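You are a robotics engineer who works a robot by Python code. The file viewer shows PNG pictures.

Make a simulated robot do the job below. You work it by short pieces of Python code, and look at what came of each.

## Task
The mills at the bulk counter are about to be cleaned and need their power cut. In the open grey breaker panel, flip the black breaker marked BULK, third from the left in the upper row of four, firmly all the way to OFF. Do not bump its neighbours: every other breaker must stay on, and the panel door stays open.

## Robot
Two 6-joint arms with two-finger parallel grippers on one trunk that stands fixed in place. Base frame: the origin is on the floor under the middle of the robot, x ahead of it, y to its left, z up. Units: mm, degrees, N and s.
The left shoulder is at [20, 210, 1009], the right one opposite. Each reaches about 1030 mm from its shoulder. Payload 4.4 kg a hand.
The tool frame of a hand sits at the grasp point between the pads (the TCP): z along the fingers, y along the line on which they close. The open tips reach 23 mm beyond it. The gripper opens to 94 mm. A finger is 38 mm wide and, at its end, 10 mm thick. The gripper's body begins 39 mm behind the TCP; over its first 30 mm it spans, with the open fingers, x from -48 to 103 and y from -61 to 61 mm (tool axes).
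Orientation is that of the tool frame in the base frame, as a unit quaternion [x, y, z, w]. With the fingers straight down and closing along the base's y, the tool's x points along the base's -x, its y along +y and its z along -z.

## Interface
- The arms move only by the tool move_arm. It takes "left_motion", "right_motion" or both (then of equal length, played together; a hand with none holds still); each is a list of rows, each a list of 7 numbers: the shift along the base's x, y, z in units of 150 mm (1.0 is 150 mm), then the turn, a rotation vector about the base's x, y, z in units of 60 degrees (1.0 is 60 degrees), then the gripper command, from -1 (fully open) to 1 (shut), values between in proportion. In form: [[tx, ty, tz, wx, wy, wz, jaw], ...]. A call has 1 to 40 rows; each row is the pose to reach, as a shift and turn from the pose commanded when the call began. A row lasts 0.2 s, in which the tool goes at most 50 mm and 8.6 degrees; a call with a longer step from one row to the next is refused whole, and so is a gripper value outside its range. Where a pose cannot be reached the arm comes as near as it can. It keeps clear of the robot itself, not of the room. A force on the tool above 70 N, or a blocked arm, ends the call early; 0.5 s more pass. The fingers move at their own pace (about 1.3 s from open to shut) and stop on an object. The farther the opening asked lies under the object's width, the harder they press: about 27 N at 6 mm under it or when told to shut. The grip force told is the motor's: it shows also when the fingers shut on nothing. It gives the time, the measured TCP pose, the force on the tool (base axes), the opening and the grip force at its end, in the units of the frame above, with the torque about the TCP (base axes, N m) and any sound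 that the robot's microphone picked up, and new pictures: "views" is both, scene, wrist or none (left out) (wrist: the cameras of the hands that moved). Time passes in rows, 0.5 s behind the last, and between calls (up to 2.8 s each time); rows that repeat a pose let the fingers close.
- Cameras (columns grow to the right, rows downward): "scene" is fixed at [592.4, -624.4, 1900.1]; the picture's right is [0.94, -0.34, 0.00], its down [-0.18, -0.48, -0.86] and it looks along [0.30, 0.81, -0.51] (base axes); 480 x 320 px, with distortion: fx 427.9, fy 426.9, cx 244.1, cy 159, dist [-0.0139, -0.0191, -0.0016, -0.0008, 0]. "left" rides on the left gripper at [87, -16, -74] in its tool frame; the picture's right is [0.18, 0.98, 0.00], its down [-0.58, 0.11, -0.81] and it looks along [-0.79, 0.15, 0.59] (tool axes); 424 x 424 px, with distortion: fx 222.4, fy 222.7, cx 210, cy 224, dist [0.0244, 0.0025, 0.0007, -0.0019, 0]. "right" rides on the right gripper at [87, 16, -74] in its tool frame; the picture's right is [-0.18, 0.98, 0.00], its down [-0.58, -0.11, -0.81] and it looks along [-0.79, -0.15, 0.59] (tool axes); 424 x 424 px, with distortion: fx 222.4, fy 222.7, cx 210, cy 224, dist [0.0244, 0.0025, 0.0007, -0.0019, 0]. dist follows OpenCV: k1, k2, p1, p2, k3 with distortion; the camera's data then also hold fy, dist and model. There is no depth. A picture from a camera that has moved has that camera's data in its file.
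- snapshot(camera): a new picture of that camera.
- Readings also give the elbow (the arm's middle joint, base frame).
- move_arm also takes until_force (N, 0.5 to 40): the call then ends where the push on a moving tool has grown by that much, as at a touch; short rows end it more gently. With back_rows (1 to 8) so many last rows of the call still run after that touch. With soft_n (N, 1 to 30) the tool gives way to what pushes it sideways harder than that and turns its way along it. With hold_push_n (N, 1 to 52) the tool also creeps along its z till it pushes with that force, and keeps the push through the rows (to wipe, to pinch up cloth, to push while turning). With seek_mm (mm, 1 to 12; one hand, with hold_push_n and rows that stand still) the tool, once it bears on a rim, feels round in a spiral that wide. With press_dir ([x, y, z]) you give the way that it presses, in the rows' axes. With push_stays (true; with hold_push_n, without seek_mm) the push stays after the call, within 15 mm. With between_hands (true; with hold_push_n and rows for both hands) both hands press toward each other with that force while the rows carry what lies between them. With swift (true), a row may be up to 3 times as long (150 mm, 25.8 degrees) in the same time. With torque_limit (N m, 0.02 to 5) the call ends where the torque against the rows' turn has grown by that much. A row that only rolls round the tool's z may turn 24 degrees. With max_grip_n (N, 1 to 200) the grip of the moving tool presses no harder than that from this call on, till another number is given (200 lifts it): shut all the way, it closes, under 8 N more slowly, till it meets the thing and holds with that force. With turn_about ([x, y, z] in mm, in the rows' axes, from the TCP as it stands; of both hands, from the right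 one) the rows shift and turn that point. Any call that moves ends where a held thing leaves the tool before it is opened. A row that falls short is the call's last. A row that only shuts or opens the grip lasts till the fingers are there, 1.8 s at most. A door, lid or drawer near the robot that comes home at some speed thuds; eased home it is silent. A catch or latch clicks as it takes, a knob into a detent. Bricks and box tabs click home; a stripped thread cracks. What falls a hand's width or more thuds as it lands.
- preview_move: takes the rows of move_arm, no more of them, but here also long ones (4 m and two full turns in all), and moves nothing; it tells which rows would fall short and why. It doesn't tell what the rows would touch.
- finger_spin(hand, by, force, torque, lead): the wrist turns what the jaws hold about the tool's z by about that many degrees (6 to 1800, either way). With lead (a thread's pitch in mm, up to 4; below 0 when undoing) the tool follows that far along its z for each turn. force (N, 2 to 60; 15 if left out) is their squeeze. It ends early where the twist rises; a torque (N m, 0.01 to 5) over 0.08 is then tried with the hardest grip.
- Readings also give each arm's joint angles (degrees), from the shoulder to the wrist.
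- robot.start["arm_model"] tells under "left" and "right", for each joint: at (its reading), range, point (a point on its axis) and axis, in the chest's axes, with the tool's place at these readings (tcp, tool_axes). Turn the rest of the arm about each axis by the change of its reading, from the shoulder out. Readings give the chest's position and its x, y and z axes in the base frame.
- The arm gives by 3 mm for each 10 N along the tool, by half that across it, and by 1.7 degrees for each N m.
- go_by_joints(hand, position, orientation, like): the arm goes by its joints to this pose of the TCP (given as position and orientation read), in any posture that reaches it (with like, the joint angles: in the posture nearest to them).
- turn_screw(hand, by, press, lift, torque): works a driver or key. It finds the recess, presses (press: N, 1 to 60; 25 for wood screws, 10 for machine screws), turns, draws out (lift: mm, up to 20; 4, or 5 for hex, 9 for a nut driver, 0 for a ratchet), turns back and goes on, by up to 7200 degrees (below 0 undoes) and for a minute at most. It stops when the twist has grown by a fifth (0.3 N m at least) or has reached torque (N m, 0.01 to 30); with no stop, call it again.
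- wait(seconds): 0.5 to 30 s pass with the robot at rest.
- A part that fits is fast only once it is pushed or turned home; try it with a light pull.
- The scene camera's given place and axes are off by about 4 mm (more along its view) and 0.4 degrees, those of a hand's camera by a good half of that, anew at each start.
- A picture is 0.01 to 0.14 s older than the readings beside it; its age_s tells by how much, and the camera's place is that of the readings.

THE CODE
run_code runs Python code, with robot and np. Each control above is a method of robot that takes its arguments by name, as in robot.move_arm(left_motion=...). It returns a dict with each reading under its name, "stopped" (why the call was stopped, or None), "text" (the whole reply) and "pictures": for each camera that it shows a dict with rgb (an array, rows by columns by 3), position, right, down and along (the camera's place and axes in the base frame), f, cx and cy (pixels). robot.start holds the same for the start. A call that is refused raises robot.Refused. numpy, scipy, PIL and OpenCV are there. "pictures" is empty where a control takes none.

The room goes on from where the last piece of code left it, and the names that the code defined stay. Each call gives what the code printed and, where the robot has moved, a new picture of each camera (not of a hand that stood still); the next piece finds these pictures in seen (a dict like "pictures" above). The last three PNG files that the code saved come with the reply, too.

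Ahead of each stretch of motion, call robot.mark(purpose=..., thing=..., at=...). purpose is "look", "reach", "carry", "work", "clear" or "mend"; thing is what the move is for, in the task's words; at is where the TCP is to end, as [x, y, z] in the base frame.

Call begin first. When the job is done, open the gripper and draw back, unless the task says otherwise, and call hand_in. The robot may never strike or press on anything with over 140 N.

Request:
begin()

```text
The code runs in /workdir/runs/start0.
time_s: 0.0
left_position: [419.4, 157.4, 1462.2]
left_orientation: [0.0, 1.0, 0.0, -0.001]
left_wrist_force: [-0.2, -0.4, -0.2]
left_torque: [-0.02, 0.0, 0.03]
left_grip_width: 94.1
left_grasp_force: 0.1
left_joint angles: [-41.6, 9.7, 0.0, 70.9, -16.1, 112.2, 37.2]
left_elbow: [110.8, 293.0, 1463.3]
right_position: [425.6, -141.2, 1461.9]
right_orientation: [0.001, 1.0, -0.001, 0.0]
right_wrist_force: [-0.1, -1.0, 0.4]
right_torque: [-0.01, 0.03, 0.0]
right_grip_width: 94.2
right_grasp_force: 0.1
right_joint angles: [-42.5, 11.4, 0.0, 69.5, -15.8, 112.2, 38.2]
right_elbow: [119.5, -281.5, 1462.1]
chest position: [0.5, -0.8, 1009.2]
chest axes: [[1.0, 0.0, 0.0], [0.0, 1.0, 0.0], [0.0, 0.0, 1.0]]
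at 0 s; pictures: scene, right, left
```

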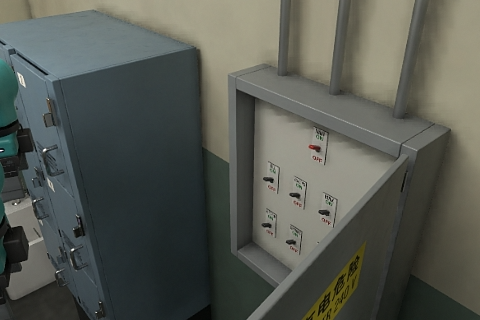

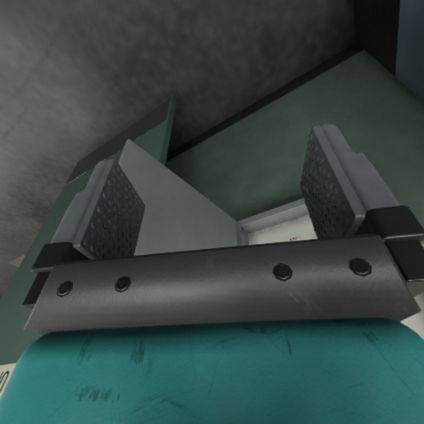

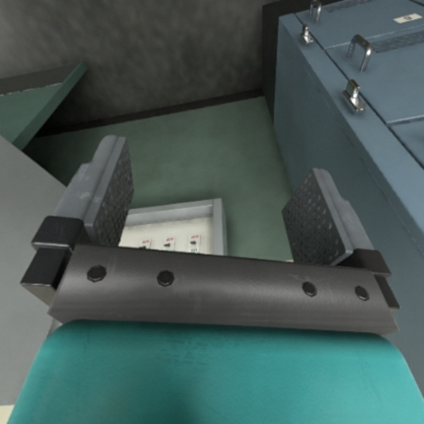

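```python
from PIL import Image
import cv2
s=robot.start
print(s.keys())
for k,v in s['pictures'].items():
    print(k,{a:(b if a!='rgb' else b.shape) for a,b in v.items()})
print(s['arm_model'])
im=Image.fromarray(s['pictures']['scene']['rgb'])
im.resize((1440,960),Image.LANCZOS).save('scene.png')
im.crop((220,90,400,290)).resize((1080,1200),Image.BICUBIC).save('scene_c.png')
Image.fromarray(s['pictures']['left']['rgb']).resize((1272,1272),Image.LANCZOS).save('left.png')
```

```text
dict_keys(['stopped', 'text', 'time_s', 'left_position', 'left_orientation', 'left_wrist_force', 'left_torque', 'left_grip_width', 'left_grasp_force', 'left_joint angles', 'left_elbow', 'right_position', 'right_orientation', 'right_wrist_force', 'right_torque', 'right_grip_width', 'right_grasp_force', 'right_joint angles', 'right_elbow', 'chest position', 'chest axes', 'pictures', 'arm_model'])
scene {'position': array([ 592.4, -624.4, 1900.1]), 'right': array([ 0.9386, -0.3449,  0.    ]), 'down': array([-0.1766, -0.4806, -0.859 ]), 'along': array([ 0.2962,  0.8063, -0.512 ]), 'f': 427.9, 'cx': 244.1, 'cy': 159.0, 'fy': 426.9, 'dist': array([-0.0139, -0.0191, -0.0016, -0.0008,  0.    ]), 'model': 'radial', 'age_s': 0.096, 'rgb': (320, 480, 3)}
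right {'position': array([ 337.8, -125.5, 1537.9]), 'right': array([ 1.837e-01,  9.829e-01, -5.000e-04]), 'down': array([ 0.5824, -0.1084,  0.8057]), 'along': array([ 0.7919, -0.1482, -0.5923]), 'f': 222.4, 'cx': 210.0, 'cy': 224.0, 'fy': 222.7, 'dist': array([ 0.0244,  0.0025,  0.0007, -0.0019,  0.    ]), 'model': 'radial', 'age_s': 0.107, 'rgb': (424, 424, 3)}
left {'position': array([ 333.9,  142.9, 1536.1]), 'right': array([-0.1841,  0.9829, -0.0012]), 'down': array([0.5816, 0.11  , 0.806 ]), 'along': array([ 0.7923,  0.1476, -0.592 ]), 'f': 222.4, 'cx': 210.0, 'cy': 224.0, 'fy': 222.7, 'dist': array([ 0.0244,  0.0025,  0.0007, -0.0019,  0.    ]), 'model': 'radial', 'age_s': 0.104, 'rgb': (424, 424, 3)}
{'left': {'at': [-41.61, 9.7, 0.0, 70.88, -16.05, 112.23, 37.18], 'range': [[-129.0, 129.0], [-84.0, 118.0], [0.0, 0.0], [2.0, 147.0], [-164.0, 164.0], [-115.0, 115.0], [-172.0, 172.0]], 'point': [[20.0, 148.4, -167.7], [20.0, 209.6, 0.0], [37.7, 242.3, 135.3], [109.2, 290.9, 453.6], [191.6, 242.7, 535.0], [420.0, 158.1, 630.2], [420.0, 158.0, 560.2]], 'axis': [[0.0, 0.3429, 0.9394], [0.6641, 0.7023, -0.2564], [0.0, 0.0, 0.0], [0.6641, 0.7023, -0.2564], [-0.7376, 0.5593, -0.3784], [0.6044, 0.7967, -0.0004], [0.0002, 0.0004, 1.0]], 'slides': [False, False, False, False, False, False, False], 'tcp': [420.0, 158.0, 453.2], 'tool_axes': [[-1.0, 0.0001, 0.0002], [0.0001, 1.0, -0.0004], [-0.0002, -0.0004, -1.0]]}, 'right': {'at': [-42.53, 11.36, 0.0, 69.49, -15.84, 112.23, 38.18], 'range': [[-129.0, 129.0], [-84.0, 118.0], [0.0, 0.0], [2.0, 147.0], [-164.0, 164.0], [-115.0, 115.0], [-172.0, 172.0]], 'point': [[20.0, -148.4, -167.7], [20.0, -209.6, 0.0], [40.4, -239.2, 135.6], [117.5, -280.0, 453.7], [198.9, -230.2, 535.1], [425.8, -141.6, 630.3], [425.8, -141.6, 560.3]], 'axis':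 [[0.0, 0.3429, -0.9394], [-0.676, 0.6923, 0.2527], [0.0, 0.0, 0.0], [-0.676, 0.6923, 0.2527], [0.7276, 0.5724, 0.3782], [-0.6183, 0.7859, 0.0], [0.0, 0.0, -1.0]], 'slides': [False, False, False, False, False, False, False], 'tcp': [425.8, -141.6, 453.3], 'tool_axes': [[-1.0, -0.0002, 0.0], [-0.0002, 1.0, -0.0001], [0.0, 0.0, -1.0]]}}
at 0 s; pictures: scene.png, scene_c.png, left.png
```

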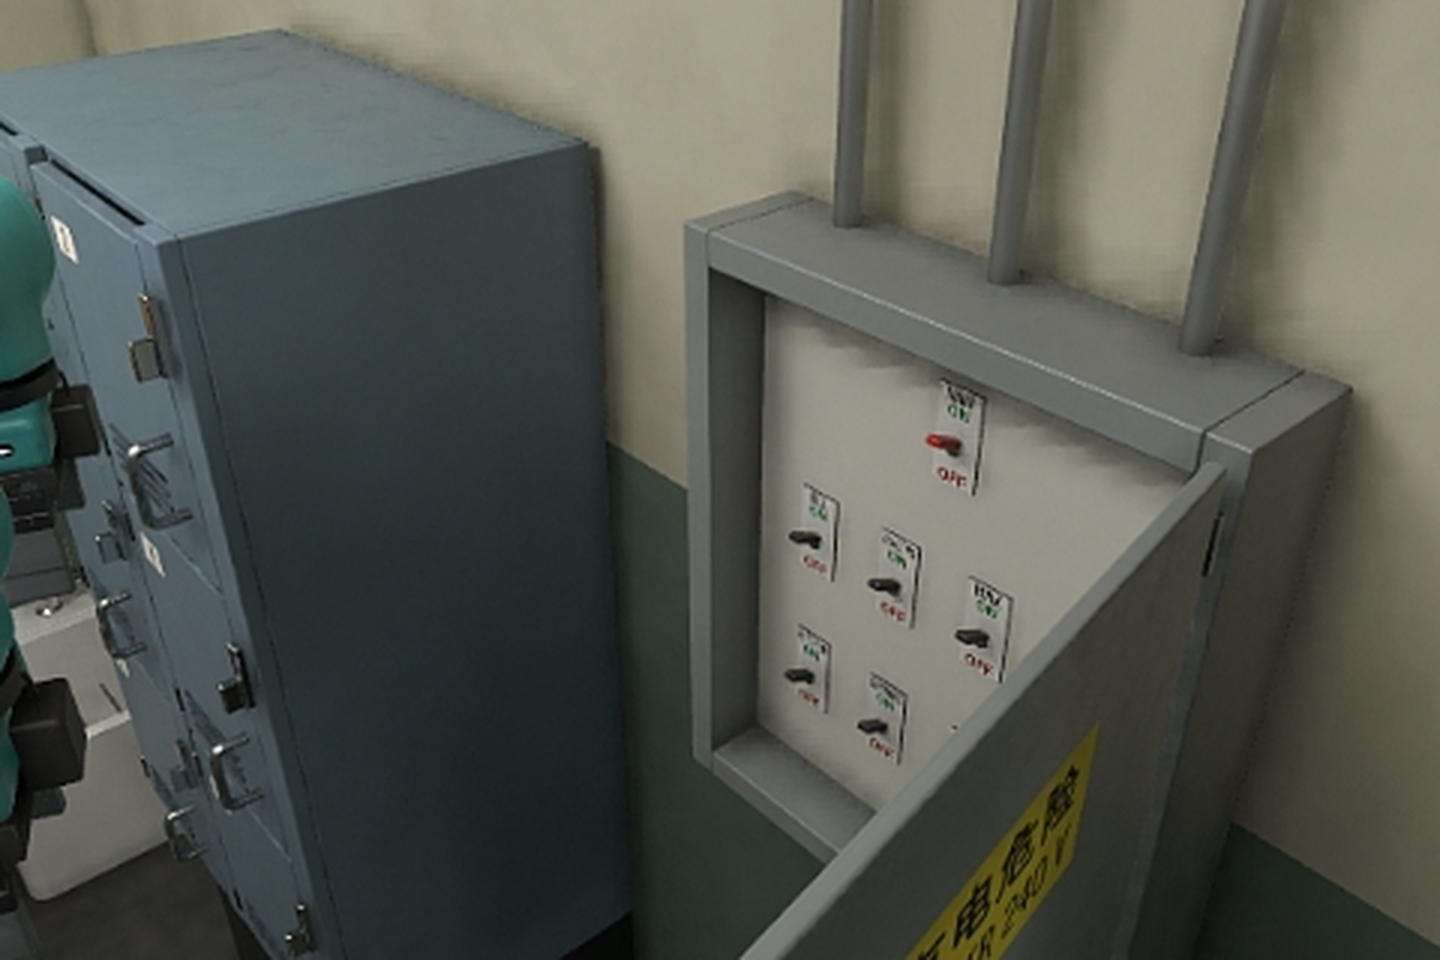

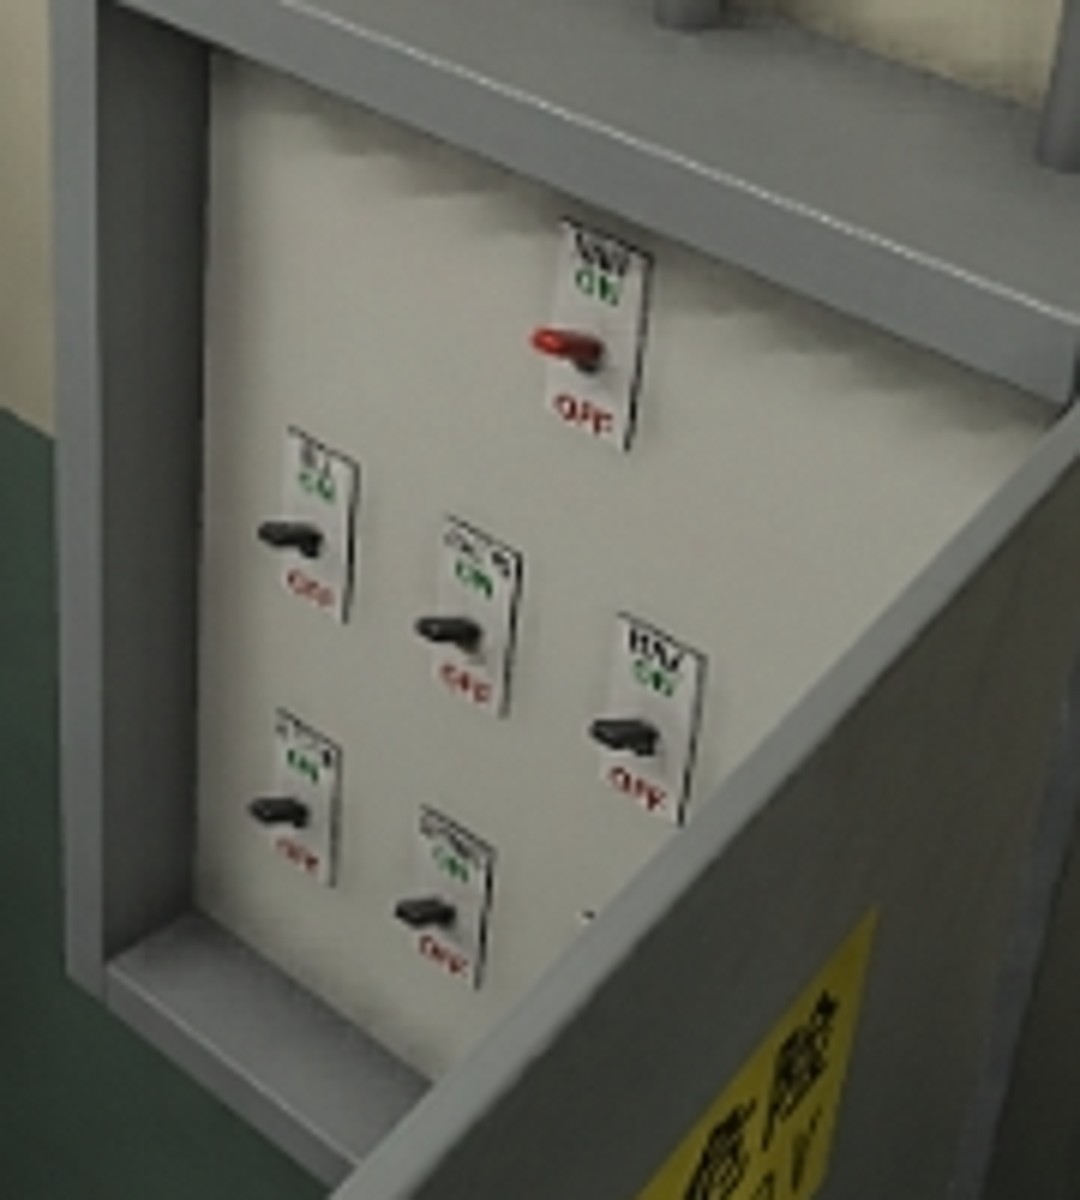

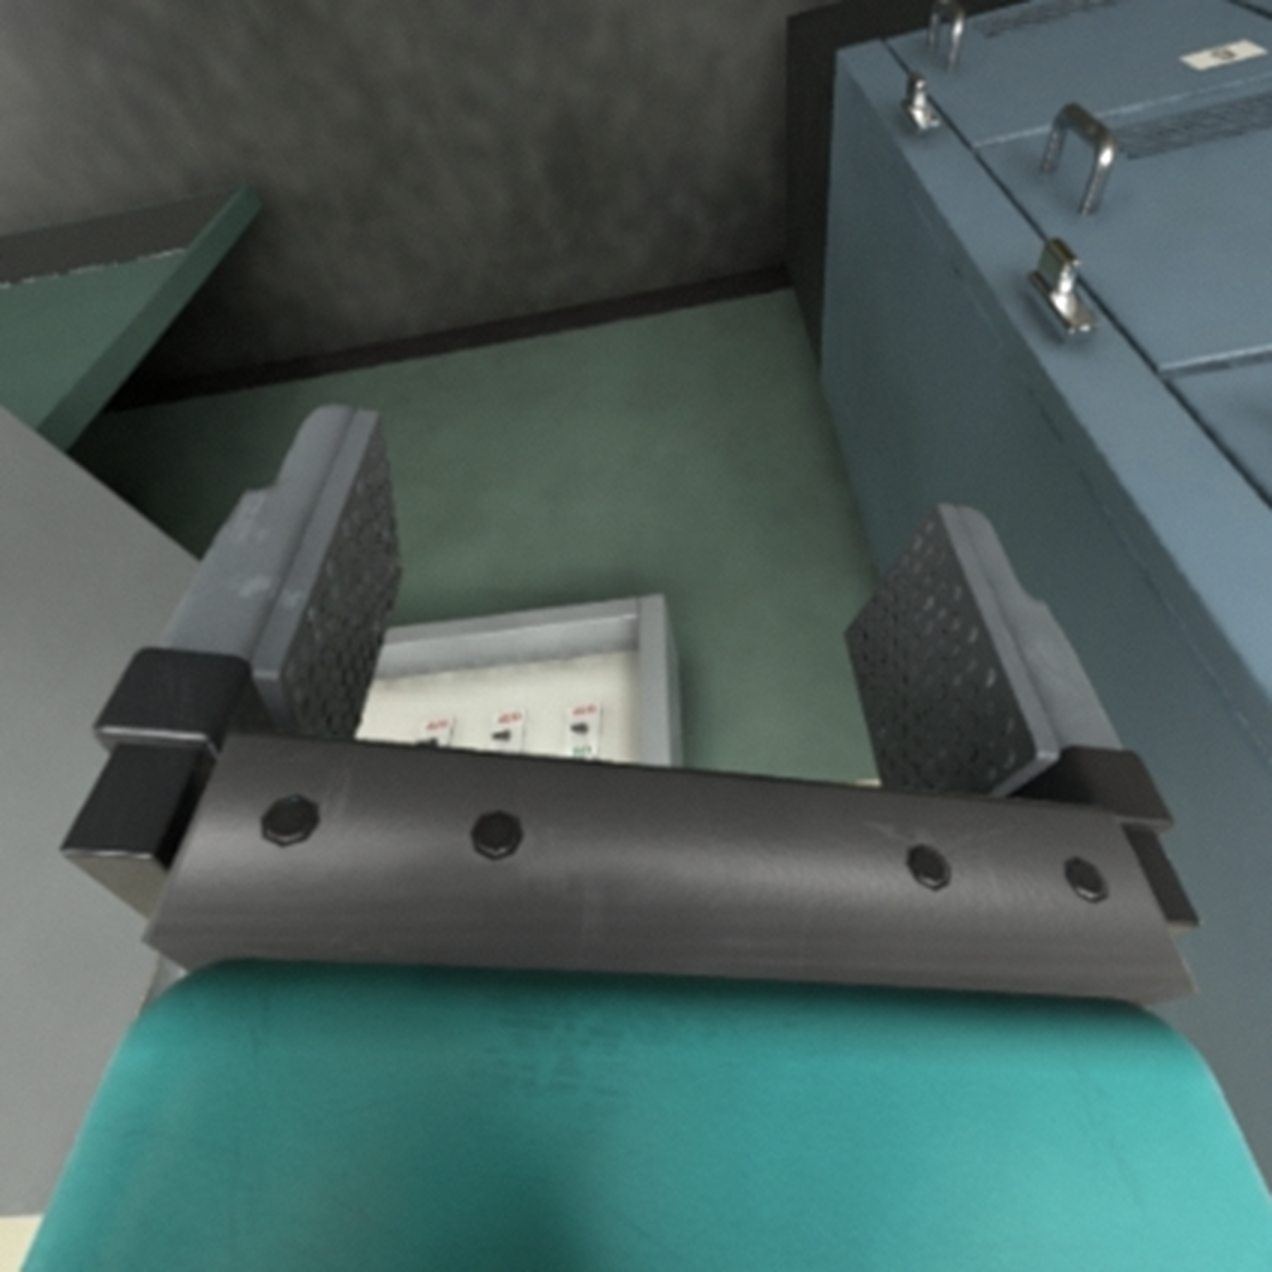

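```python
from scipy.spatial.transform import Rotation as R, Slerp
def ray(p,u,v):
    K=np.array([[p['f'],0,p['cx']],[0,p.get('fy',p['f']),p['cy']],[0,0,1]])
    x,y=cv2.undistortPoints(np.array([[[u,v]]],float),K,np.array(p['dist']))[0,0]
    d=p['right']*x+p['down']*y+p['along']
    return np.array(p['position'],float),d/np.linalg.norm(d)
def tri(*rs):
    A=np.zeros((3,3));b=np.zeros(3)
    for o,d in rs:
        M=np.eye(3)-np.outer(d,d);A+=M;b+=M@o
    x=np.linalg.solve(A,b)
    return x,[round(float(np.linalg.norm(np.cross(x-o,d))),1) for o,d in rs]
def proj(p,X):
    X=np.atleast_2d(np.array(X,float))-p['position']
    c=np.stack([X@p['right'],X@p['down'],X@p['along']],1)
    K=np.array([[p['f'],0,p['cx']],[0,p.get('fy',p['f']),p['cy']],[0,0,1]])
    return cv2.projectPoints(c,np.zeros(3),np.zeros(3),K,np.array(p['dist']))[0][:,0]
def onpl(r,ax,val):
    o,d=r;return o+d*(val-o[ax])/d[ax]
np.set_printoptions(precision=1,suppress=True)
P0=s['pictures'];S=P0['scene'];L=P0['left'];Rr=P0['right']
def r3(p,u,v,k=3,o=(0,0)): return ray(p,(u+.5)/k-.5+o[0],(v+.5)/k-.5+o[1])
print('corner',tri(r3(S,694,757),r3(L,663,596)))
print('inner back corner',tri(r3(S,757,724),r3(L,637,651)))
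print('low1',tri(r3(S,800,677),r3(L,581,728)))
print('low2',tri(r3(S,875,726),r3(L,502,736)))
Image.fromarray(Rr['rgb']).resize((1272,1272),Image.LANCZOS).save('right.png')
```

```text
corner (array([ 884.2,  282.6, 1009.5]), [0.4, 0.4])
inner back corner (array([ 943.2,  264. , 1048.6]), [0.9, 0.9])
low1 (array([ 961. ,  204. , 1150.3]), [0.2, 0.2])
low2 (array([ 995.5,  119.8, 1150.4]), [1.1, 1.1])
at 0 s; pictures: right.png
```

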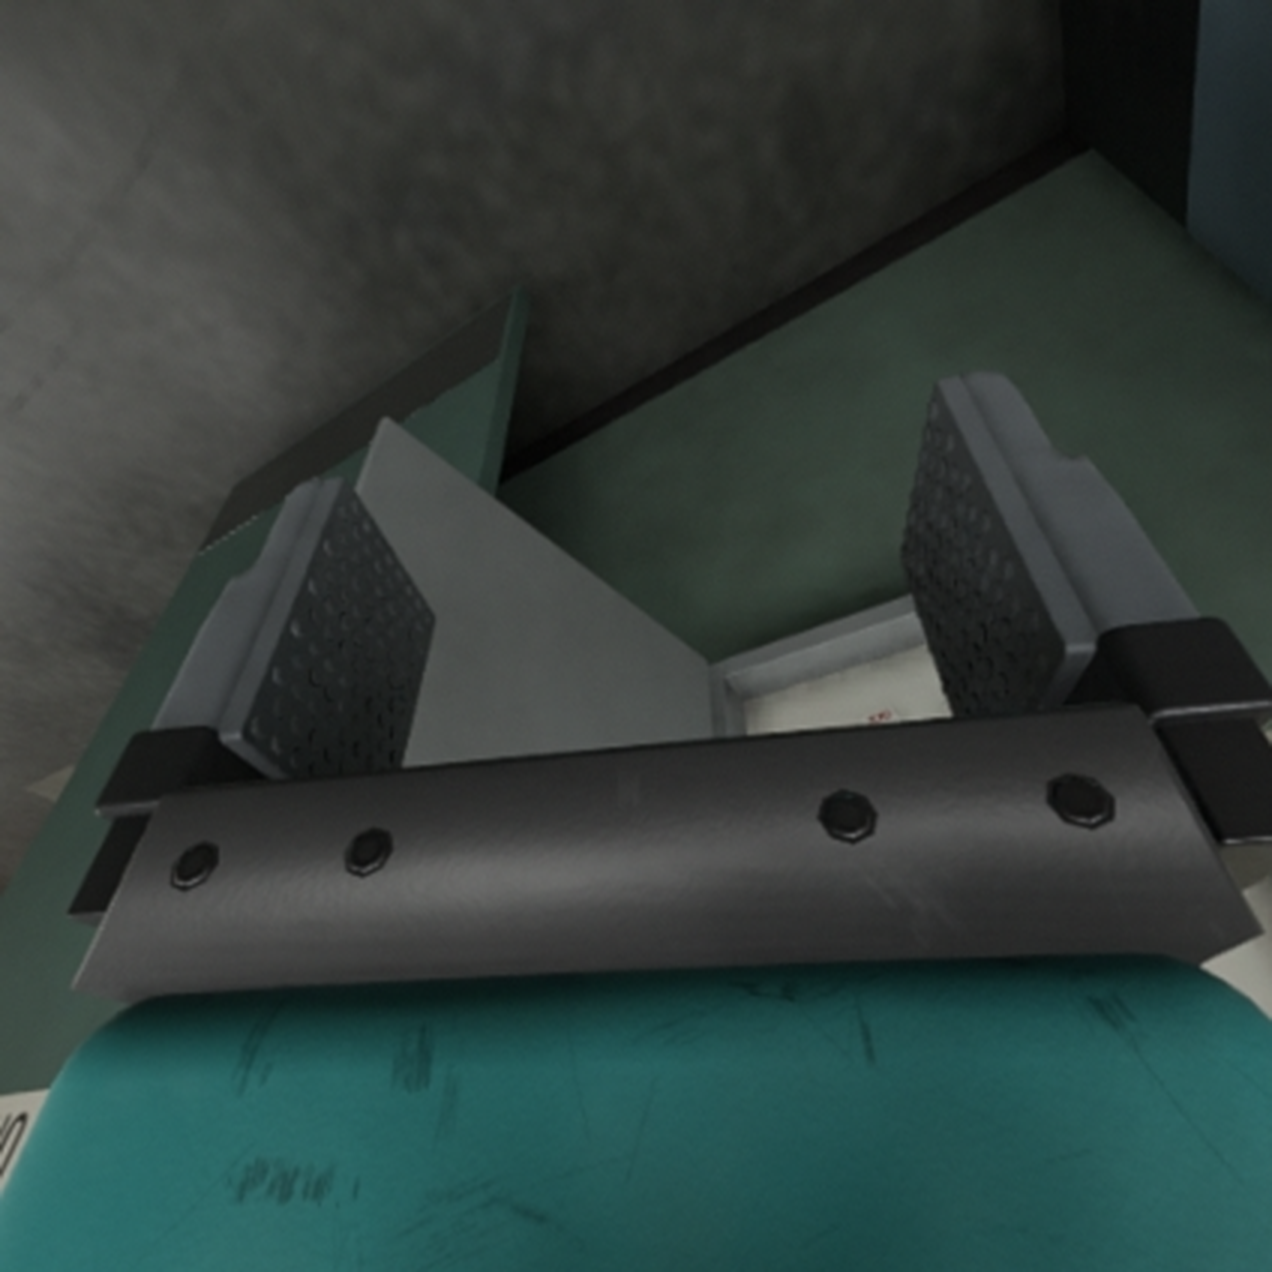

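```python
a=onpl(r3(L,140,380),2,0);b=onpl(r3(L,785,265),2,0);print(a,b,np.degrees(np.arctan2(-(b-a)[0],(b-a)[1])))
a=onpl(r3(Rr,520,448),2,0);b=onpl(r3(Rr,1065,130),2,0);print(a,b,np.degrees(np.arctan2(-(b-a)[0],(b-a)[1])))
# top left front corner: above bottom corner
o,d=r3(S,686,224);t=((np.array([884.2,282.6])-o[:2])@d[:2])/(d[:2]@d[:2]);TL=o+d*t;print('TL',TL)
TR=onpl(r3(S,1251,452),2,TL[2]);print('TR',TR,np.degrees(np.arctan2(-(TL-TR)[0],(TL-TR)[1])))
print('TRb',onpl(r3(S,1353,388),2,TL[2]),'TLb',onpl(r3(S,792,190),2,TL[2]))
th=np.radians(21.5);n=np.array([np.cos(th),np.sin(th),0]);l=np.array([-np.sin(th),np.cos(th),0])
def onp(r,p,n):
    o,d=r;return o+d*((p-o)@n)/(d@n)
p0=np.array([961,204,1150.3])
for nm,uv in dict(u1=(805,539),u2=(884,585),u3=(972,637),main=(943,442),l1=(800,677),l2=(875,726)).items():
    print(nm,onp(r3(S,*uv),p0,n))
print('door hinge bottom',onp(r3(Rr,710,665),TL,n))
zb=onp(r3(Rr,710,665),TL,n)[2]
print('door free bottom',onpl(r3(Rr,386,417),2,zb))
h=onp(r3(S,1215,462),TL,n);print('door hinge top',h, onpl(r3(S,738,959),2,h[2]))
print('locker',onpl(r3(L,788,17),2,0),onpl(r3(L,788,265),2,0))
print('locker latch',tri(r3(S,235,690),r3(L,1060,290)),tri(r3(S,300,935),r3(L,920,105)),tri(r3(S,300,935),r3(L,1060,290)))
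```

```text
[1438.8 -851.6    0. ] [899.6 578.9   0. ] 20.65329749967362
[1346.9 -614.8   -0. ] [894.9 578.1   0. ] 20.74928975900908
TL [ 886.5  281.9 1561.4]
TR [1057.7 -161.3 1561.4] 21.129920390741393
TRb [1165.5 -120.  1561.4] TLb [ 994.8  330.1 1561.4]
u1 [ 961.1  203.7 1300.9]
u2 [ 994.2  119.8 1301.3]
u3 [1027.1   36.1 1301. ]
main [1010.6   78.  1451.2]
l1 [ 961.   203.9 1150.6]
l2 [ 994.8  118.2 1153.4]
door hinge bottom [1057.6 -152.7 1000.7]
door free bottom [ 638.8 -403.2 1000.7]
door hinge top [1053.3 -141.8 1545.5] [ 691.3 -359.8 1545.5]
locker [549.3 446.2   0. ] [898.4 585.1   0. ]
locker latch (array([ 474.6,  434.6, 1098.7]), [4.8, 4.8]) (array([474.6, 439.5, 740.4]), [3.8, 3.8]) (array([513.2, 518.5, 801.1]), [109.8, 109.8])
at 0 s; pictures: none, as the robot has not moved
```

```python
def snap(cam,N=1):
    ps=[robot.snapshot(camera=cam)['pictures'][cam] for _ in range(N)]
    p=dict(ps[-1]);p['rgb']=np.clip(np.mean([q['rgb'].astype(float) for q in ps],0),0,255).round().astype(np.uint8);return p
def crop(p,box,k,name,gain=1.0):
    im=Image.fromarray(np.clip(p['rgb']*gain,0,255).astype(np.uint8)).crop(box)
    im.resize((im.width*k,im.height*k),Image.BICUBIC).save(name)
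S=snap('scene',4);L=snap('left',4)
crop(S,(300,180,360,240),18,'a.png',1.4)
crop(S,(225,195,315,285),12,'b.png',1.4)
crop(L,(130,185,235,265),11,'c.png')
print(robot.snapshot(camera='scene')['text'])
```

```text
taken
at 0 s; pictures: a.png, b.png, c.png
```

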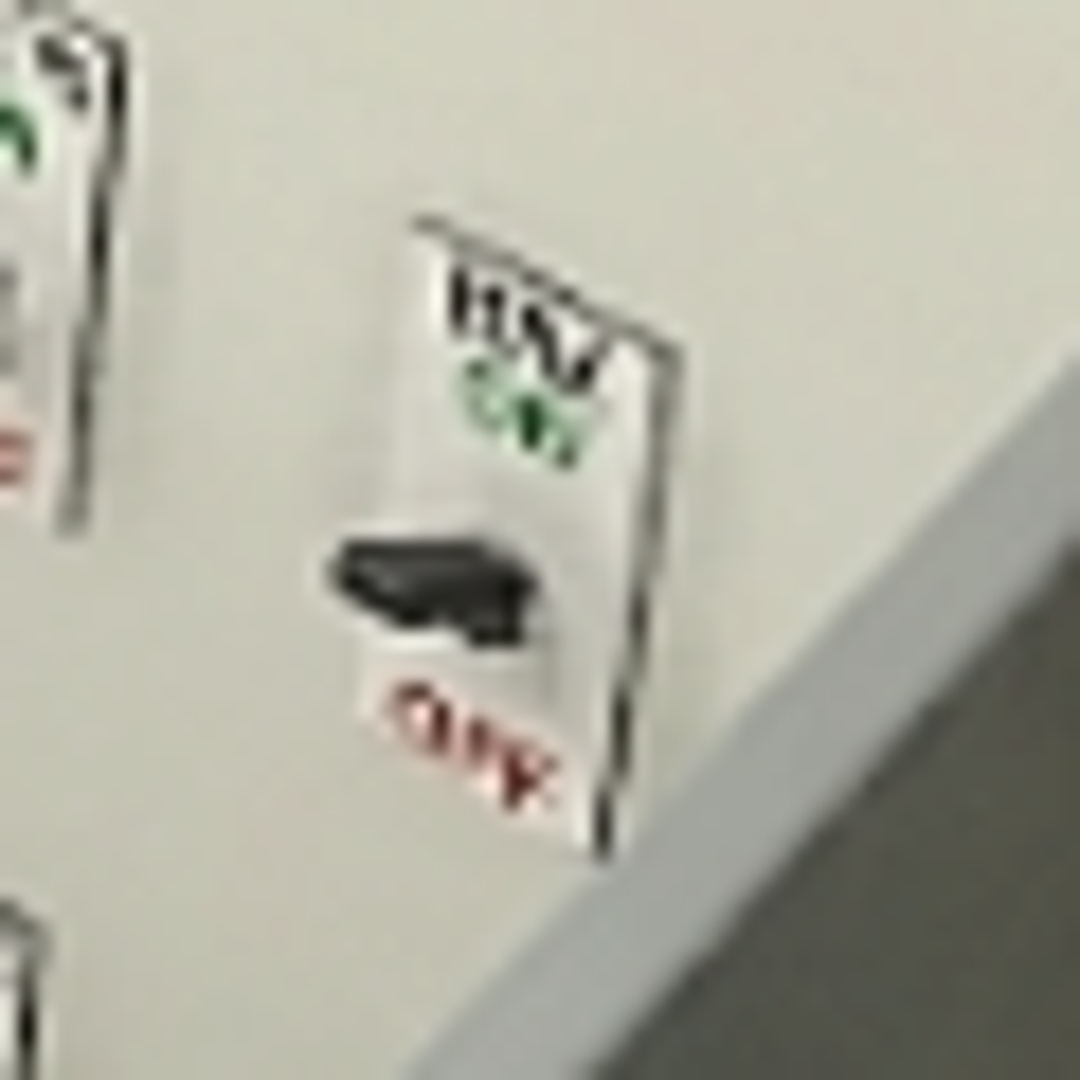

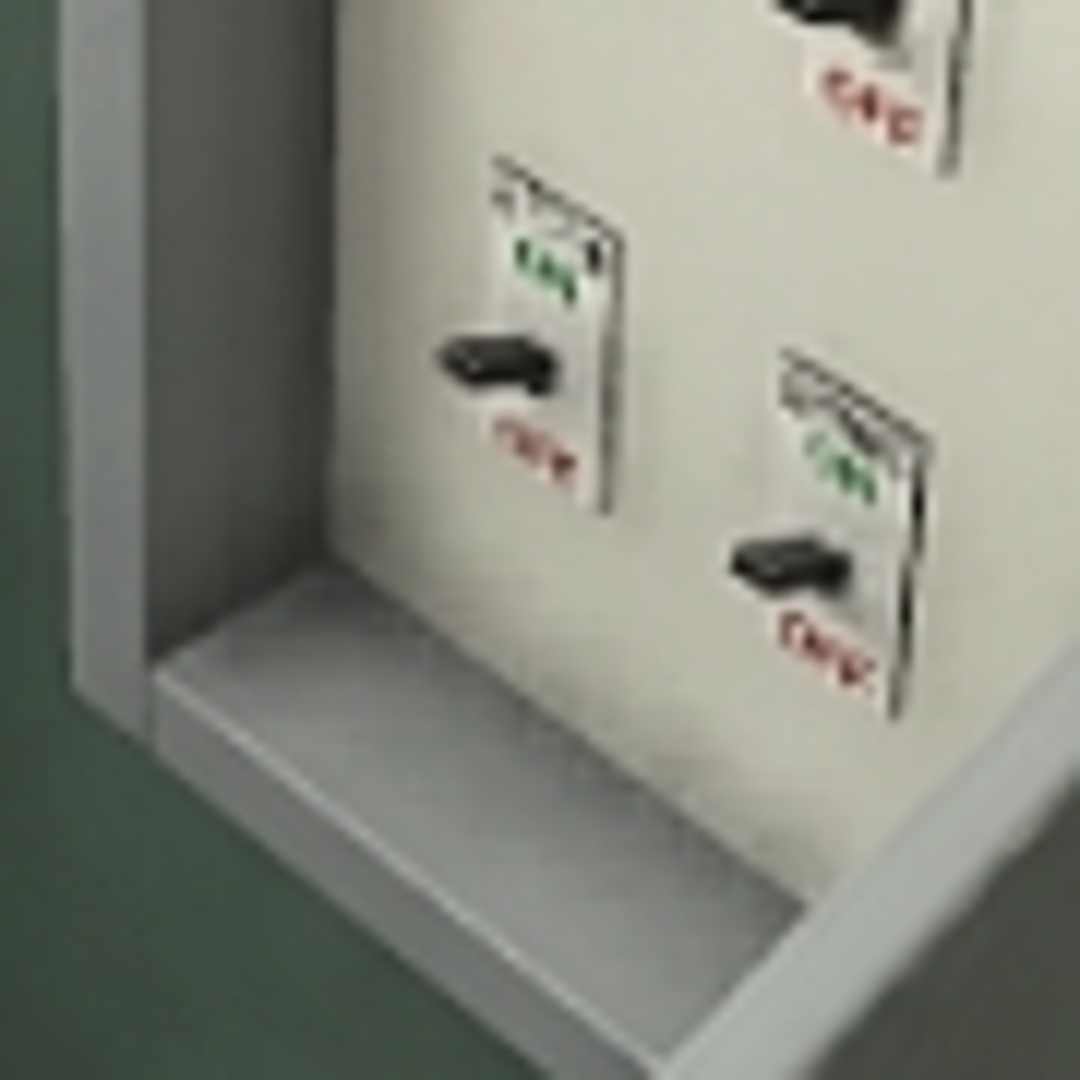

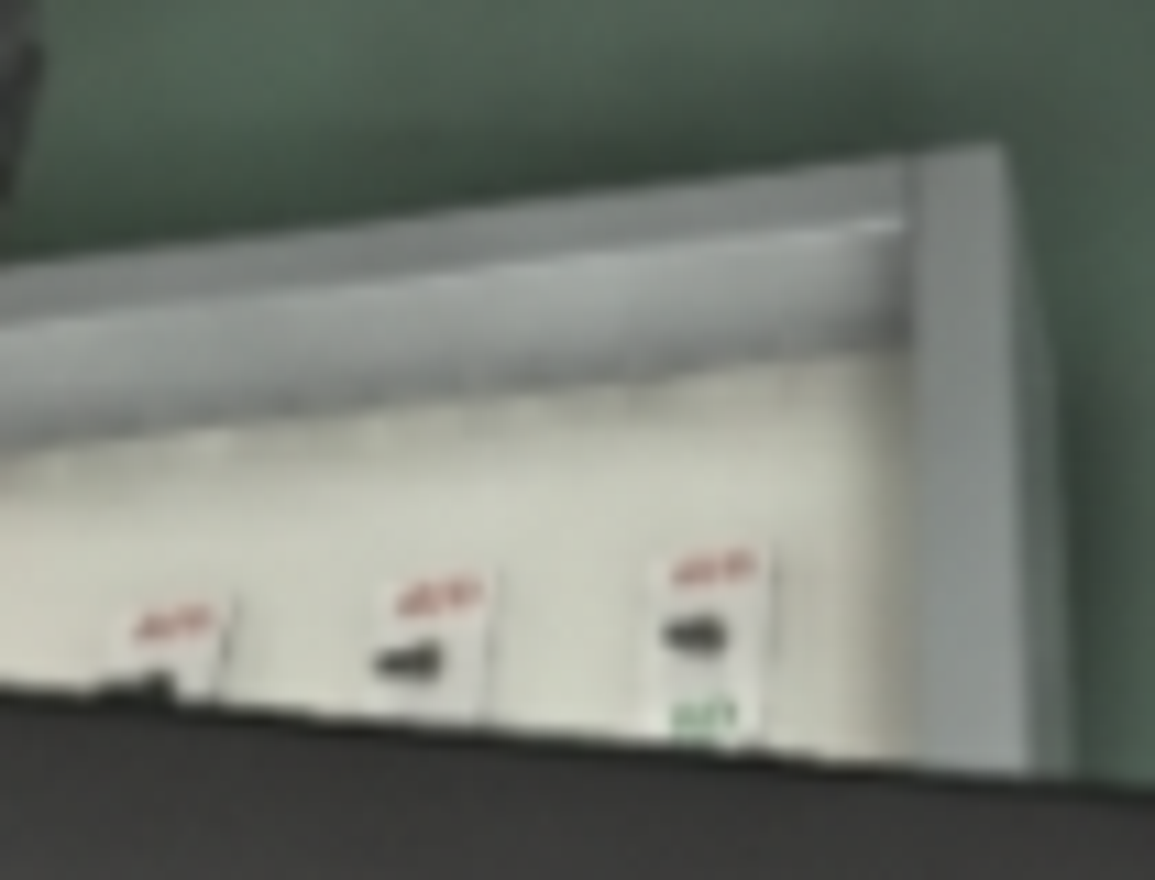

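```python
th=np.radians(20.8);n=np.array([np.cos(th),np.sin(th),0]);l=np.array([-np.sin(th),np.cos(th),0]);Z=np.array([0,0,1.])
B=np.stack([n,l,Z])
sb=lambda u,v:r3(S,u,v,12,(225,195)); lc=lambda u,v:r3(L,u,v,11,(130,185)); sa=lambda u,v:r3(S,u,v,18,(300,180))
for nm,a,b in [('off1',(536,451),(713,568)),('off2',(826,653),(439,597)),('on1',(546,271),(703,719)),('corner',(73,688),(1002,143)),('in',(155,672),(908,222))]:
    x,e=tri(sb(*a),lc(*b));print(nm,x,B@x,e)
x,_=tri(sb(536,451),lc(713,568))
for nm,uv in dict(tl=(408,228),tr=(662,355),br=(588,860),off=(470,745),on=(522,415)).items():
    q=onp(sa(*uv),x,n);print(nm,q,B@q)
lcen=(B@onp(sa(470,745),x,n))[1]
q=onp(sa(355,572),l*lcen,l);print('tip',q,B@q, np.linalg.norm(q-[20.5,208.8,1009.2]),np.linalg.norm(q-[20.5,-210.4,1009.2]))
tip0=q
```

```text
off1 [ 972.   207.7 1119.3] [ 982.4 -151.  1119.3] [0.8, 0.8]
off2 [1005.9  124.6 1118.3] [ 984.6 -240.7 1118.3] [0.6, 0.6]
on1 [ 972.4  207.1 1172.6] [ 982.6 -151.7 1172.6] [0.7, 0.7]
corner [ 882.6  282.7 1008.9] [ 925.4  -49.2 1008.9] [0.9, 0.9]
in [ 894.7  254.7 1035.3] [ 926.8  -79.6 1035.3] [0.4, 0.4]
tl [1029.7   55.6 1342.4] [ 982.4 -313.7 1342.4]
tr [1043.9   18.4 1344.6] [ 982.4 -353.5 1344.6]
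br [1043.6   19.  1264.8] [ 982.4 -352.8 1264.8]
off [1036.5   37.8 1271.2] [ 982.4 -332.7 1271.2]
on [1037.    36.4 1324.8] [ 982.4 -334.3 1324.8]
tip [1009.9   27.7 1313.7] [ 953.9 -332.7 1313.7] 1050.9301693947414 1062.2422459687732
at 0 s; pictures: none, as the robot has not moved
```

```python
AM=s['arm_model'];CH=np.array(s['chest position'])
def fk(q,hand='left',pts=False):
    m=AM[hand];Rm=np.eye(3);t=np.zeros(3);P=[]
    for i in range(7):
        a=np.array(m['axis'][i]);p=np.array(m['point'][i])
        P.append(Rm@p+t+CH)
        if np.linalg.norm(a)<.5: continue
        Ri=R.from_rotvec(a/np.linalg.norm(a)*np.radians(q[i]-m['at'][i])).as_matrix()
        t=Rm@(p-Ri@p)+t;Rm=Rm@Ri
    out=(Rm@np.array(m['tcp'])+t+CH,Rm@np.array(m['tool_axes']).T)
    return out+(np.array(P),) if pts else out
print(fk(s['left_joint angles'])[0],s['left_position'])
pL=np.array(s['left_position']);RL=R.from_quat(s['left_orientation']).as_matrix()
for y,uvs in [(-47,[(378,412),(401,570),(279,675),(357,735)]),(47,[(940,506),(846,632),(1036,760),(882,785)])]:
    for uv in uvs:
        o,d=r3(L,*uv);print(y,uv,onpl((RL.T@(o-pL),RL.T@d),1,y))
crop(L,(20,120,150,260),8,'a.png',1.3);crop(L,(270,150,400,290),8,'b.png',1.3)
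from scipy.optimize import minimize,least_squares
for hand in ['left','right']:
  for c in [(0,0,23),(0,-47,23)]:
    for j5 in (-90,90):
        def f(x):
            q=[x[0],x[1],0,x[2],x[3],x[4],x[5]];p,M=fk(q,hand);return p+M@np.array(c)
        best=None
        for j7 in (-90,0,90):
            r=minimize(lambda x:-f(x)@n,[-15,60,20,j5,0,j7],constraints=[{'type':'eq','fun':lambda x:(B@(f(x)-tip0))[1:]-[0,4]}],method='SLSQP',options=dict(maxiter=300))
            if best is None or r.fun<best.fun: best=r
        x=best.x;p,M=fk([x[0],x[1],0,*x[2:]],hand)
        print(hand,c,x,'overlap',round(-best.fun-tip0@n,1),np.round(M.T*100))
```

```text
[ 420.7  157.3 1462.3] [419.4, 157.4, 1462.2]
-47 (378, 412) [  7.2 -47.   37.3]
-47 (401, 570) [-35.3 -47.   38.7]
-47 (279, 675) [  6.4 -47.  -21.5]
-47 (357, 735) [-37.6 -47.   -4.8]
47 (940, 506) [25.2 47.  11.2]
47 (846, 632) [-8.3 47.  12.4]
47 (1036, 760) [ 23.9  47.  -34. ]
47 (882, 785) [ -8.8  47.  -21.3]
left (0, 0, 23) [-15.6  72.5  16.1 -90.    0.    0. ] overlap -1.9 [[ 27.  90. -33.]
 [ -2.  35.  94.]
 [ 96. -24.  12.]]
left (0, 0, 23) [-16.   72.4   2.1  90.1   0.    0. ] overlap -14.2 [[-28. -90.  33.]
 [ 26. -40. -88.]
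 [ 93. -16.  34.]]
left (0, -47, 23) [-15.2  72.5  20.6 -90.    0.1 179.6] overlap 11.3 [[-26. -91.  32.]
 [ -5. -32. -95.]
 [ 96. -26.   4.]]
left (0, -47, 23) [-15.9  72.5   0.5  88.3  12.4 110.2] overlap -7.0 [[-11.  65.  75.]
 [-53. -68.  51.]
 [ 84. -34.  42.]]
right (0, 0, 23) [-18.4  73.5  16.1 -90.1   0.   90. ] overlap -13.6 [[  1.  34. -94.]
 [-32.  89.  32.]
 [ 95.  29.  12.]]
right (0, 0, 23) [-18.4  73.3   2.   90.3   0.  -90. ] overlap -24.2 [[ 24.  41. -88.]
 [-32.  89.  33.]
 [ 92.  20.  34.]]
right (0, -47, 23) [-18.4  73.7  20.6 -90.    0.    0. ] overlap -2.1 [[ 32. -89. -32.]
 [ -7.  32. -94.]
 [ 95.  32.   4.]]
right (0, -47, 23) [-18.2  73.4   0.5  92.2 -12.4  69.6] overlap -18.0 [[-28. -11.  95.]
 [  2. -99. -10.]
 [ 96.  -1.  28.]]
at 0 s; pictures: a.png, b.png
```

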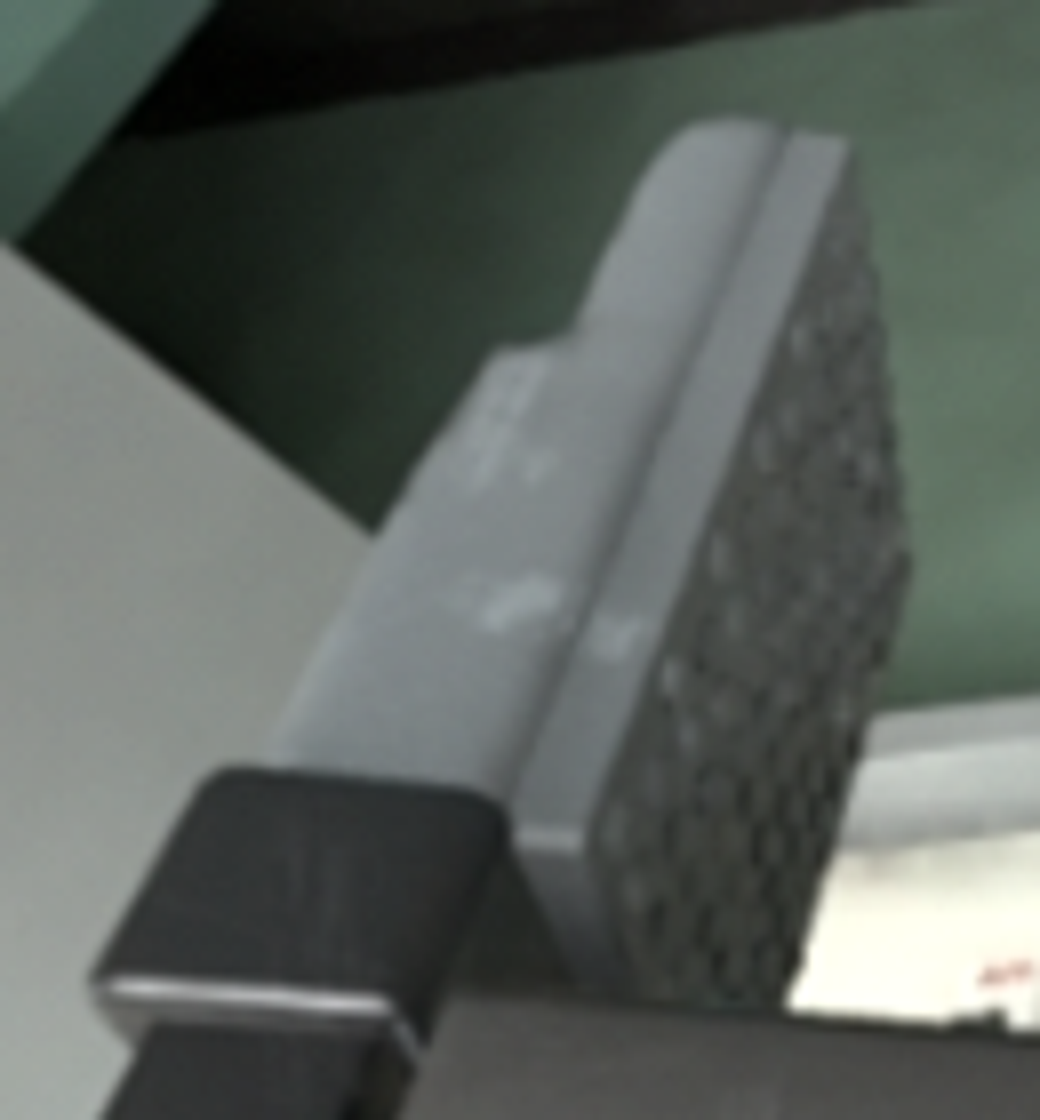

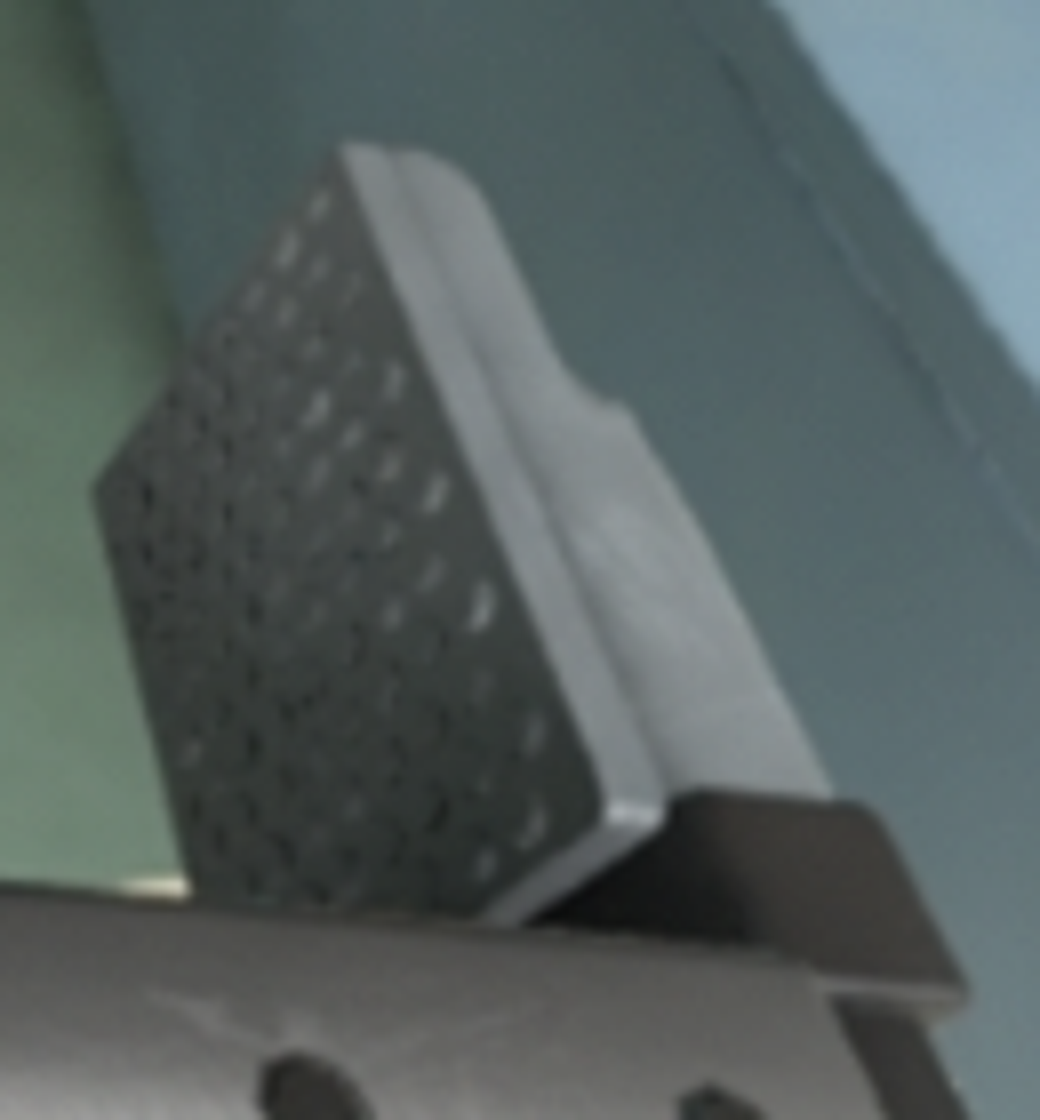

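```python
def q7(x): return [x[0],x[1],0,*x[2:]]
def ik(p,M,x0):
    def r(x):
        a,b=fk(q7(x));return np.r_[a-p,R.from_matrix(b@M.T).as_rotvec()*300]
    o=least_squares(r,x0);return o.x,np.linalg.norm(o.fun),np.linalg.svd(o.jac)[1][-1],np.sign(np.linalg.det(o.jac))
def ori(yaw,pitch,roll=0):
    M=np.array([[0,-1,0],[0,0,-1],[1,0,0.]]).T
    return R.from_euler('ZYX',[yaw,-pitch,roll],degrees=True).as_matrix()@M
C=np.array([-18,-47,23.])   # left corner of the upper pad
def row(p,M,p0,M0,j=-1): return [*((p-p0)/150),*(R.from_matrix(M@M0.T).as_rotvec(degrees=True)/60),j]
np.set_printoptions(precision=1,suppress=True,linewidth=160)
for yaw,pitch in [(-15,2),(-10,2),(-5,2),(-10,-3),(-10,6)]:
    M=ori(yaw,pitch);x=np.array([-15,60,40,-90,10,160.]);print(yaw,pitch)
    for ov in (-120,-60,-20,0,4,8,10,12,14):
        p=tip0+n*ov+Z*7+l*4-M@C
        x,e,sv,sg=ik(p,M,x);print('  ',ov,p,x,round(e,2),round(sv,2),sg)
M=ori(-10,2)
for ov in (0,6,10):
    p=tip0+n*ov+Z*7+l*4-M@C
    print(robot.preview_move(left_motion=[row(p-M[:,2]*100,M,pL,RL),row(p-M[:,2]*20,M,pL,RL),row(p,M,pL,RL)])['text'])
```

```text
-15 2
   -120 [ 871.   -23.  1272.9] [ -15.6   46.9   67.2 -177.7   20.9  248.5] 0.0 1.02 -1.0
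   -60 [ 927.1   -1.7 1272.9] [ -13.1   54.4   48.3 -189.9    9.6  260.3] 0.0 0.41 -1.0
   -20 [ 964.5   12.5 1272.9] [ -12.3   61.1   33.2 -193.4    1.8  263.9] 12.31 0.0 1.0
   0 [ 983.2   19.6 1272.9] [ -11.    75.8    5.4 -162.5  -12.5  233.3] 0.0 0.37 -1.0
   4 [ 987.    21.  1272.9] [ -11.1   73.7   11.5 -155.3   -8.8  226. ] 0.0 0.18 -1.0
   8 [ 990.7   22.4 1272.9] [ -11.7   72.1   17.5 -139.2   -4.7  209.8] 0.0 0.11 -1.0
   10 [ 992.6   23.1 1272.9] [ -12.3   72.    19.2 -128.7   -3.2  199.2] 0.0 0.1 -1.0
   12 [ 994.4   23.9 1272.9] [ -13.2   72.    20.4 -115.6   -1.8  186.2] 0.0 0.07 -1.0
   14 [ 996.3   24.6 1272.9] [-15.2  72.2  21.  -90.1   0.4 160.8] 0.25 0.0 1.0
-10 2
   -120 [ 872.2  -25.2 1272.9] [ -17.1   47.4   69.5 -164.    26.3  236. ] 0.0 1.31 -1.0
   -60 [ 928.3   -3.9 1272.9] [ -14.4   54.5   53.6 -165.    17.1  236. ] 0.0 0.89 -1.0
   -20 [ 965.7   10.3 1272.9] [ -13.    61.6   38.5 -161.4    9.   231.9] 0.0 0.51 -1.0
   0 [ 984.4   17.4 1272.9] [ -12.7   67.1   28.6 -147.2    4.9  217.6] 0.0 0.27 -1.0
   4 [ 988.1   18.9 1272.9] [ -13.    68.5   26.4 -139.9    4.5  210.4] 0.0 0.22 -1.0
   8 [ 991.8   20.3 1272.9] [ -13.5   70.2   24.1 -129.     4.4  199.4] 0.0 0.15 -1.0
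   10 [ 993.7   21.  1272.9] [ -14.    71.3   22.6 -120.6    4.5  191.1] 0.0 0.11 -1.0
   12 [ 995.6   21.7 1272.9] [ -15.2   73.1   19.7 -103.5    5.3  173.9] 0.0 0.02 -1.0
   14 [ 997.4   22.4 1272.9] [-15.6  73.6  18.8 -98.7   5.5 169.1] 1.54 0.0 1.0
-5 2
   -120 [ 873.5  -27.2 1272.9] [ -18.7   48.3   70.4 -153.9   31.5  227.3] 0.0 1.51 -1.0
   -60 [ 929.6   -5.9 1272.9] [ -16.1   55.2   55.2 -151.8   23.1  223.8] 0.0 1.11 -1.0
   -20 [ 967.     8.3 1272.9] [ -14.8   62.1   41.1 -144.4   16.3  215.5] 0.0 0.7 -1.0
   0 [ 985.7   15.4 1272.9] [ -14.7   67.6   30.5 -131.1   12.5  201.8] 0.0 0.35 -1.0
   4 [ 989.4   16.8 1272.9] [ -15.    69.4   27.2 -125.    11.8  195.5] 0.0 0.24 -1.0
   8 [ 993.1   18.2 1272.9] [ -15.8   72.5   21.5 -111.7   11.3  182. ] 0.0 0.07 -1.0
   10 [ 995.    18.9 1272.9] [ -16.3   73.8   19.  -105.3   11.3  175.5] 1.26 0.0 1.0
   12 [ 996.9   19.6 1272.9] [ -16.2   73.8   19.  -105.4   11.1  175.7] 2.86 0.0 -1.0
   14 [ 998.8   20.4 1272.9] [ -16.1   73.9   18.9 -105.5   11.   175.8] 4.46 0.0 -1.0
-10 -3
   -120 [ 868.2  -24.5 1275. ] [ -17.9   46.3   70.8 -154.7   22.7  227.7] 0.0 1.13 -1.0
   -60 [ 924.2   -3.2 1275. ] [ -15.4   53.3   55.9 -151.3   14.6  223. ] 0.0 0.76 -1.0
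   -20 [ 961.6   11.  1275. ] [ -14.4   59.8   43.3 -138.7    9.   209.9] 0.0 0.45 -1.0
   0 [ 980.3   18.1 1275. ] [ -15.    64.5   35.2 -117.6    7.4  188.7] 0.0 0.25 -1.0
   4 [ 984.1   19.6 1275. ] [ -15.5   65.8   33.  -109.3    7.5  180.4] 0.0 0.19 -1.0
   8 [ 987.8   21.  1275. ] [-16.5  67.6  29.5 -96.    8.1 167.1] 0.0 0.1 -1.0
   10 [ 989.7   21.7 1275. ] [-17.9  69.8  24.4 -78.    9.7 149. ] 0.15 0.0 -1.0
   12 [ 991.5   22.4 1275. ] [-17.8  69.9  24.4 -78.4   9.5 149.4] 1.69 0.0 1.0
   14 [ 993.4   23.1 1275. ] [-17.7  69.9  24.4 -78.8   9.4 149.8] 3.24 0.0 1.0
-10 6
   -120 [ 875.5  -25.8 1271.5] [ -16.6   48.5   68.5 -169.6   29.6  241. ] 0.0 1.46 -1.0
   -60 [ 931.6   -4.5 1271.5] [ -13.9   55.6   51.8 -172.6   19.9  243.2] 0.0 1.01 -1.0
   -20 [ 969.     9.7 1271.5] [ -12.4   63.1   34.8 -174.7   10.2  245. ] 0.0 0.53 -1.0
   0 [ 987.7   16.8 1271.5] [ -11.7   71.1   18.1 -168.4    1.4  238.7] 0.0 0.16 -1.0
   4 [ 991.4   18.3 1271.5] [ -12.    73.5   15.4 -152.8    1.3  223. ] 0.0 0.11 -1.0
   8 [ 995.2   19.7 1271.5] [ -14.1   77.2   11.8 -115.2    3.   185.4] 0.26 0.0 -1.0
   10 [ 997.    20.4 1271.5] [ -14.1   77.2   11.9 -114.8    2.9  185. ] 1.9 0.0 -1.0
   12 [ 998.9   21.1 1271.5] [ -14.    77.2   11.9 -114.4    2.9  184.6] 3.55 0.0 1.0
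   14 [1000.8   21.8 1271.5] [ -14.    77.2   11.9 -114.     2.9  184.2] 5.2 0.0 1.0
left hand would fall short: row 1, 2, 3 (row 1: the arm can't take that pose from this posture; short by 145.0 mm and 33.0 degrees; another posture of the arm reaches the last pose)
left hand would fall short: row 1, 2, 3 (row 1: the arm can't take that pose from this posture; short by 146.0 mm and 33.0 degrees; another posture of the arm reaches the last pose)
left hand would fall short: row 1, 2, 3 (row 1: the arm can't take that pose from this posture; short by 147.0 mm and 33.0 degrees; another posture of the arm reaches the last pose)
at 0 s; pictures: scene
```

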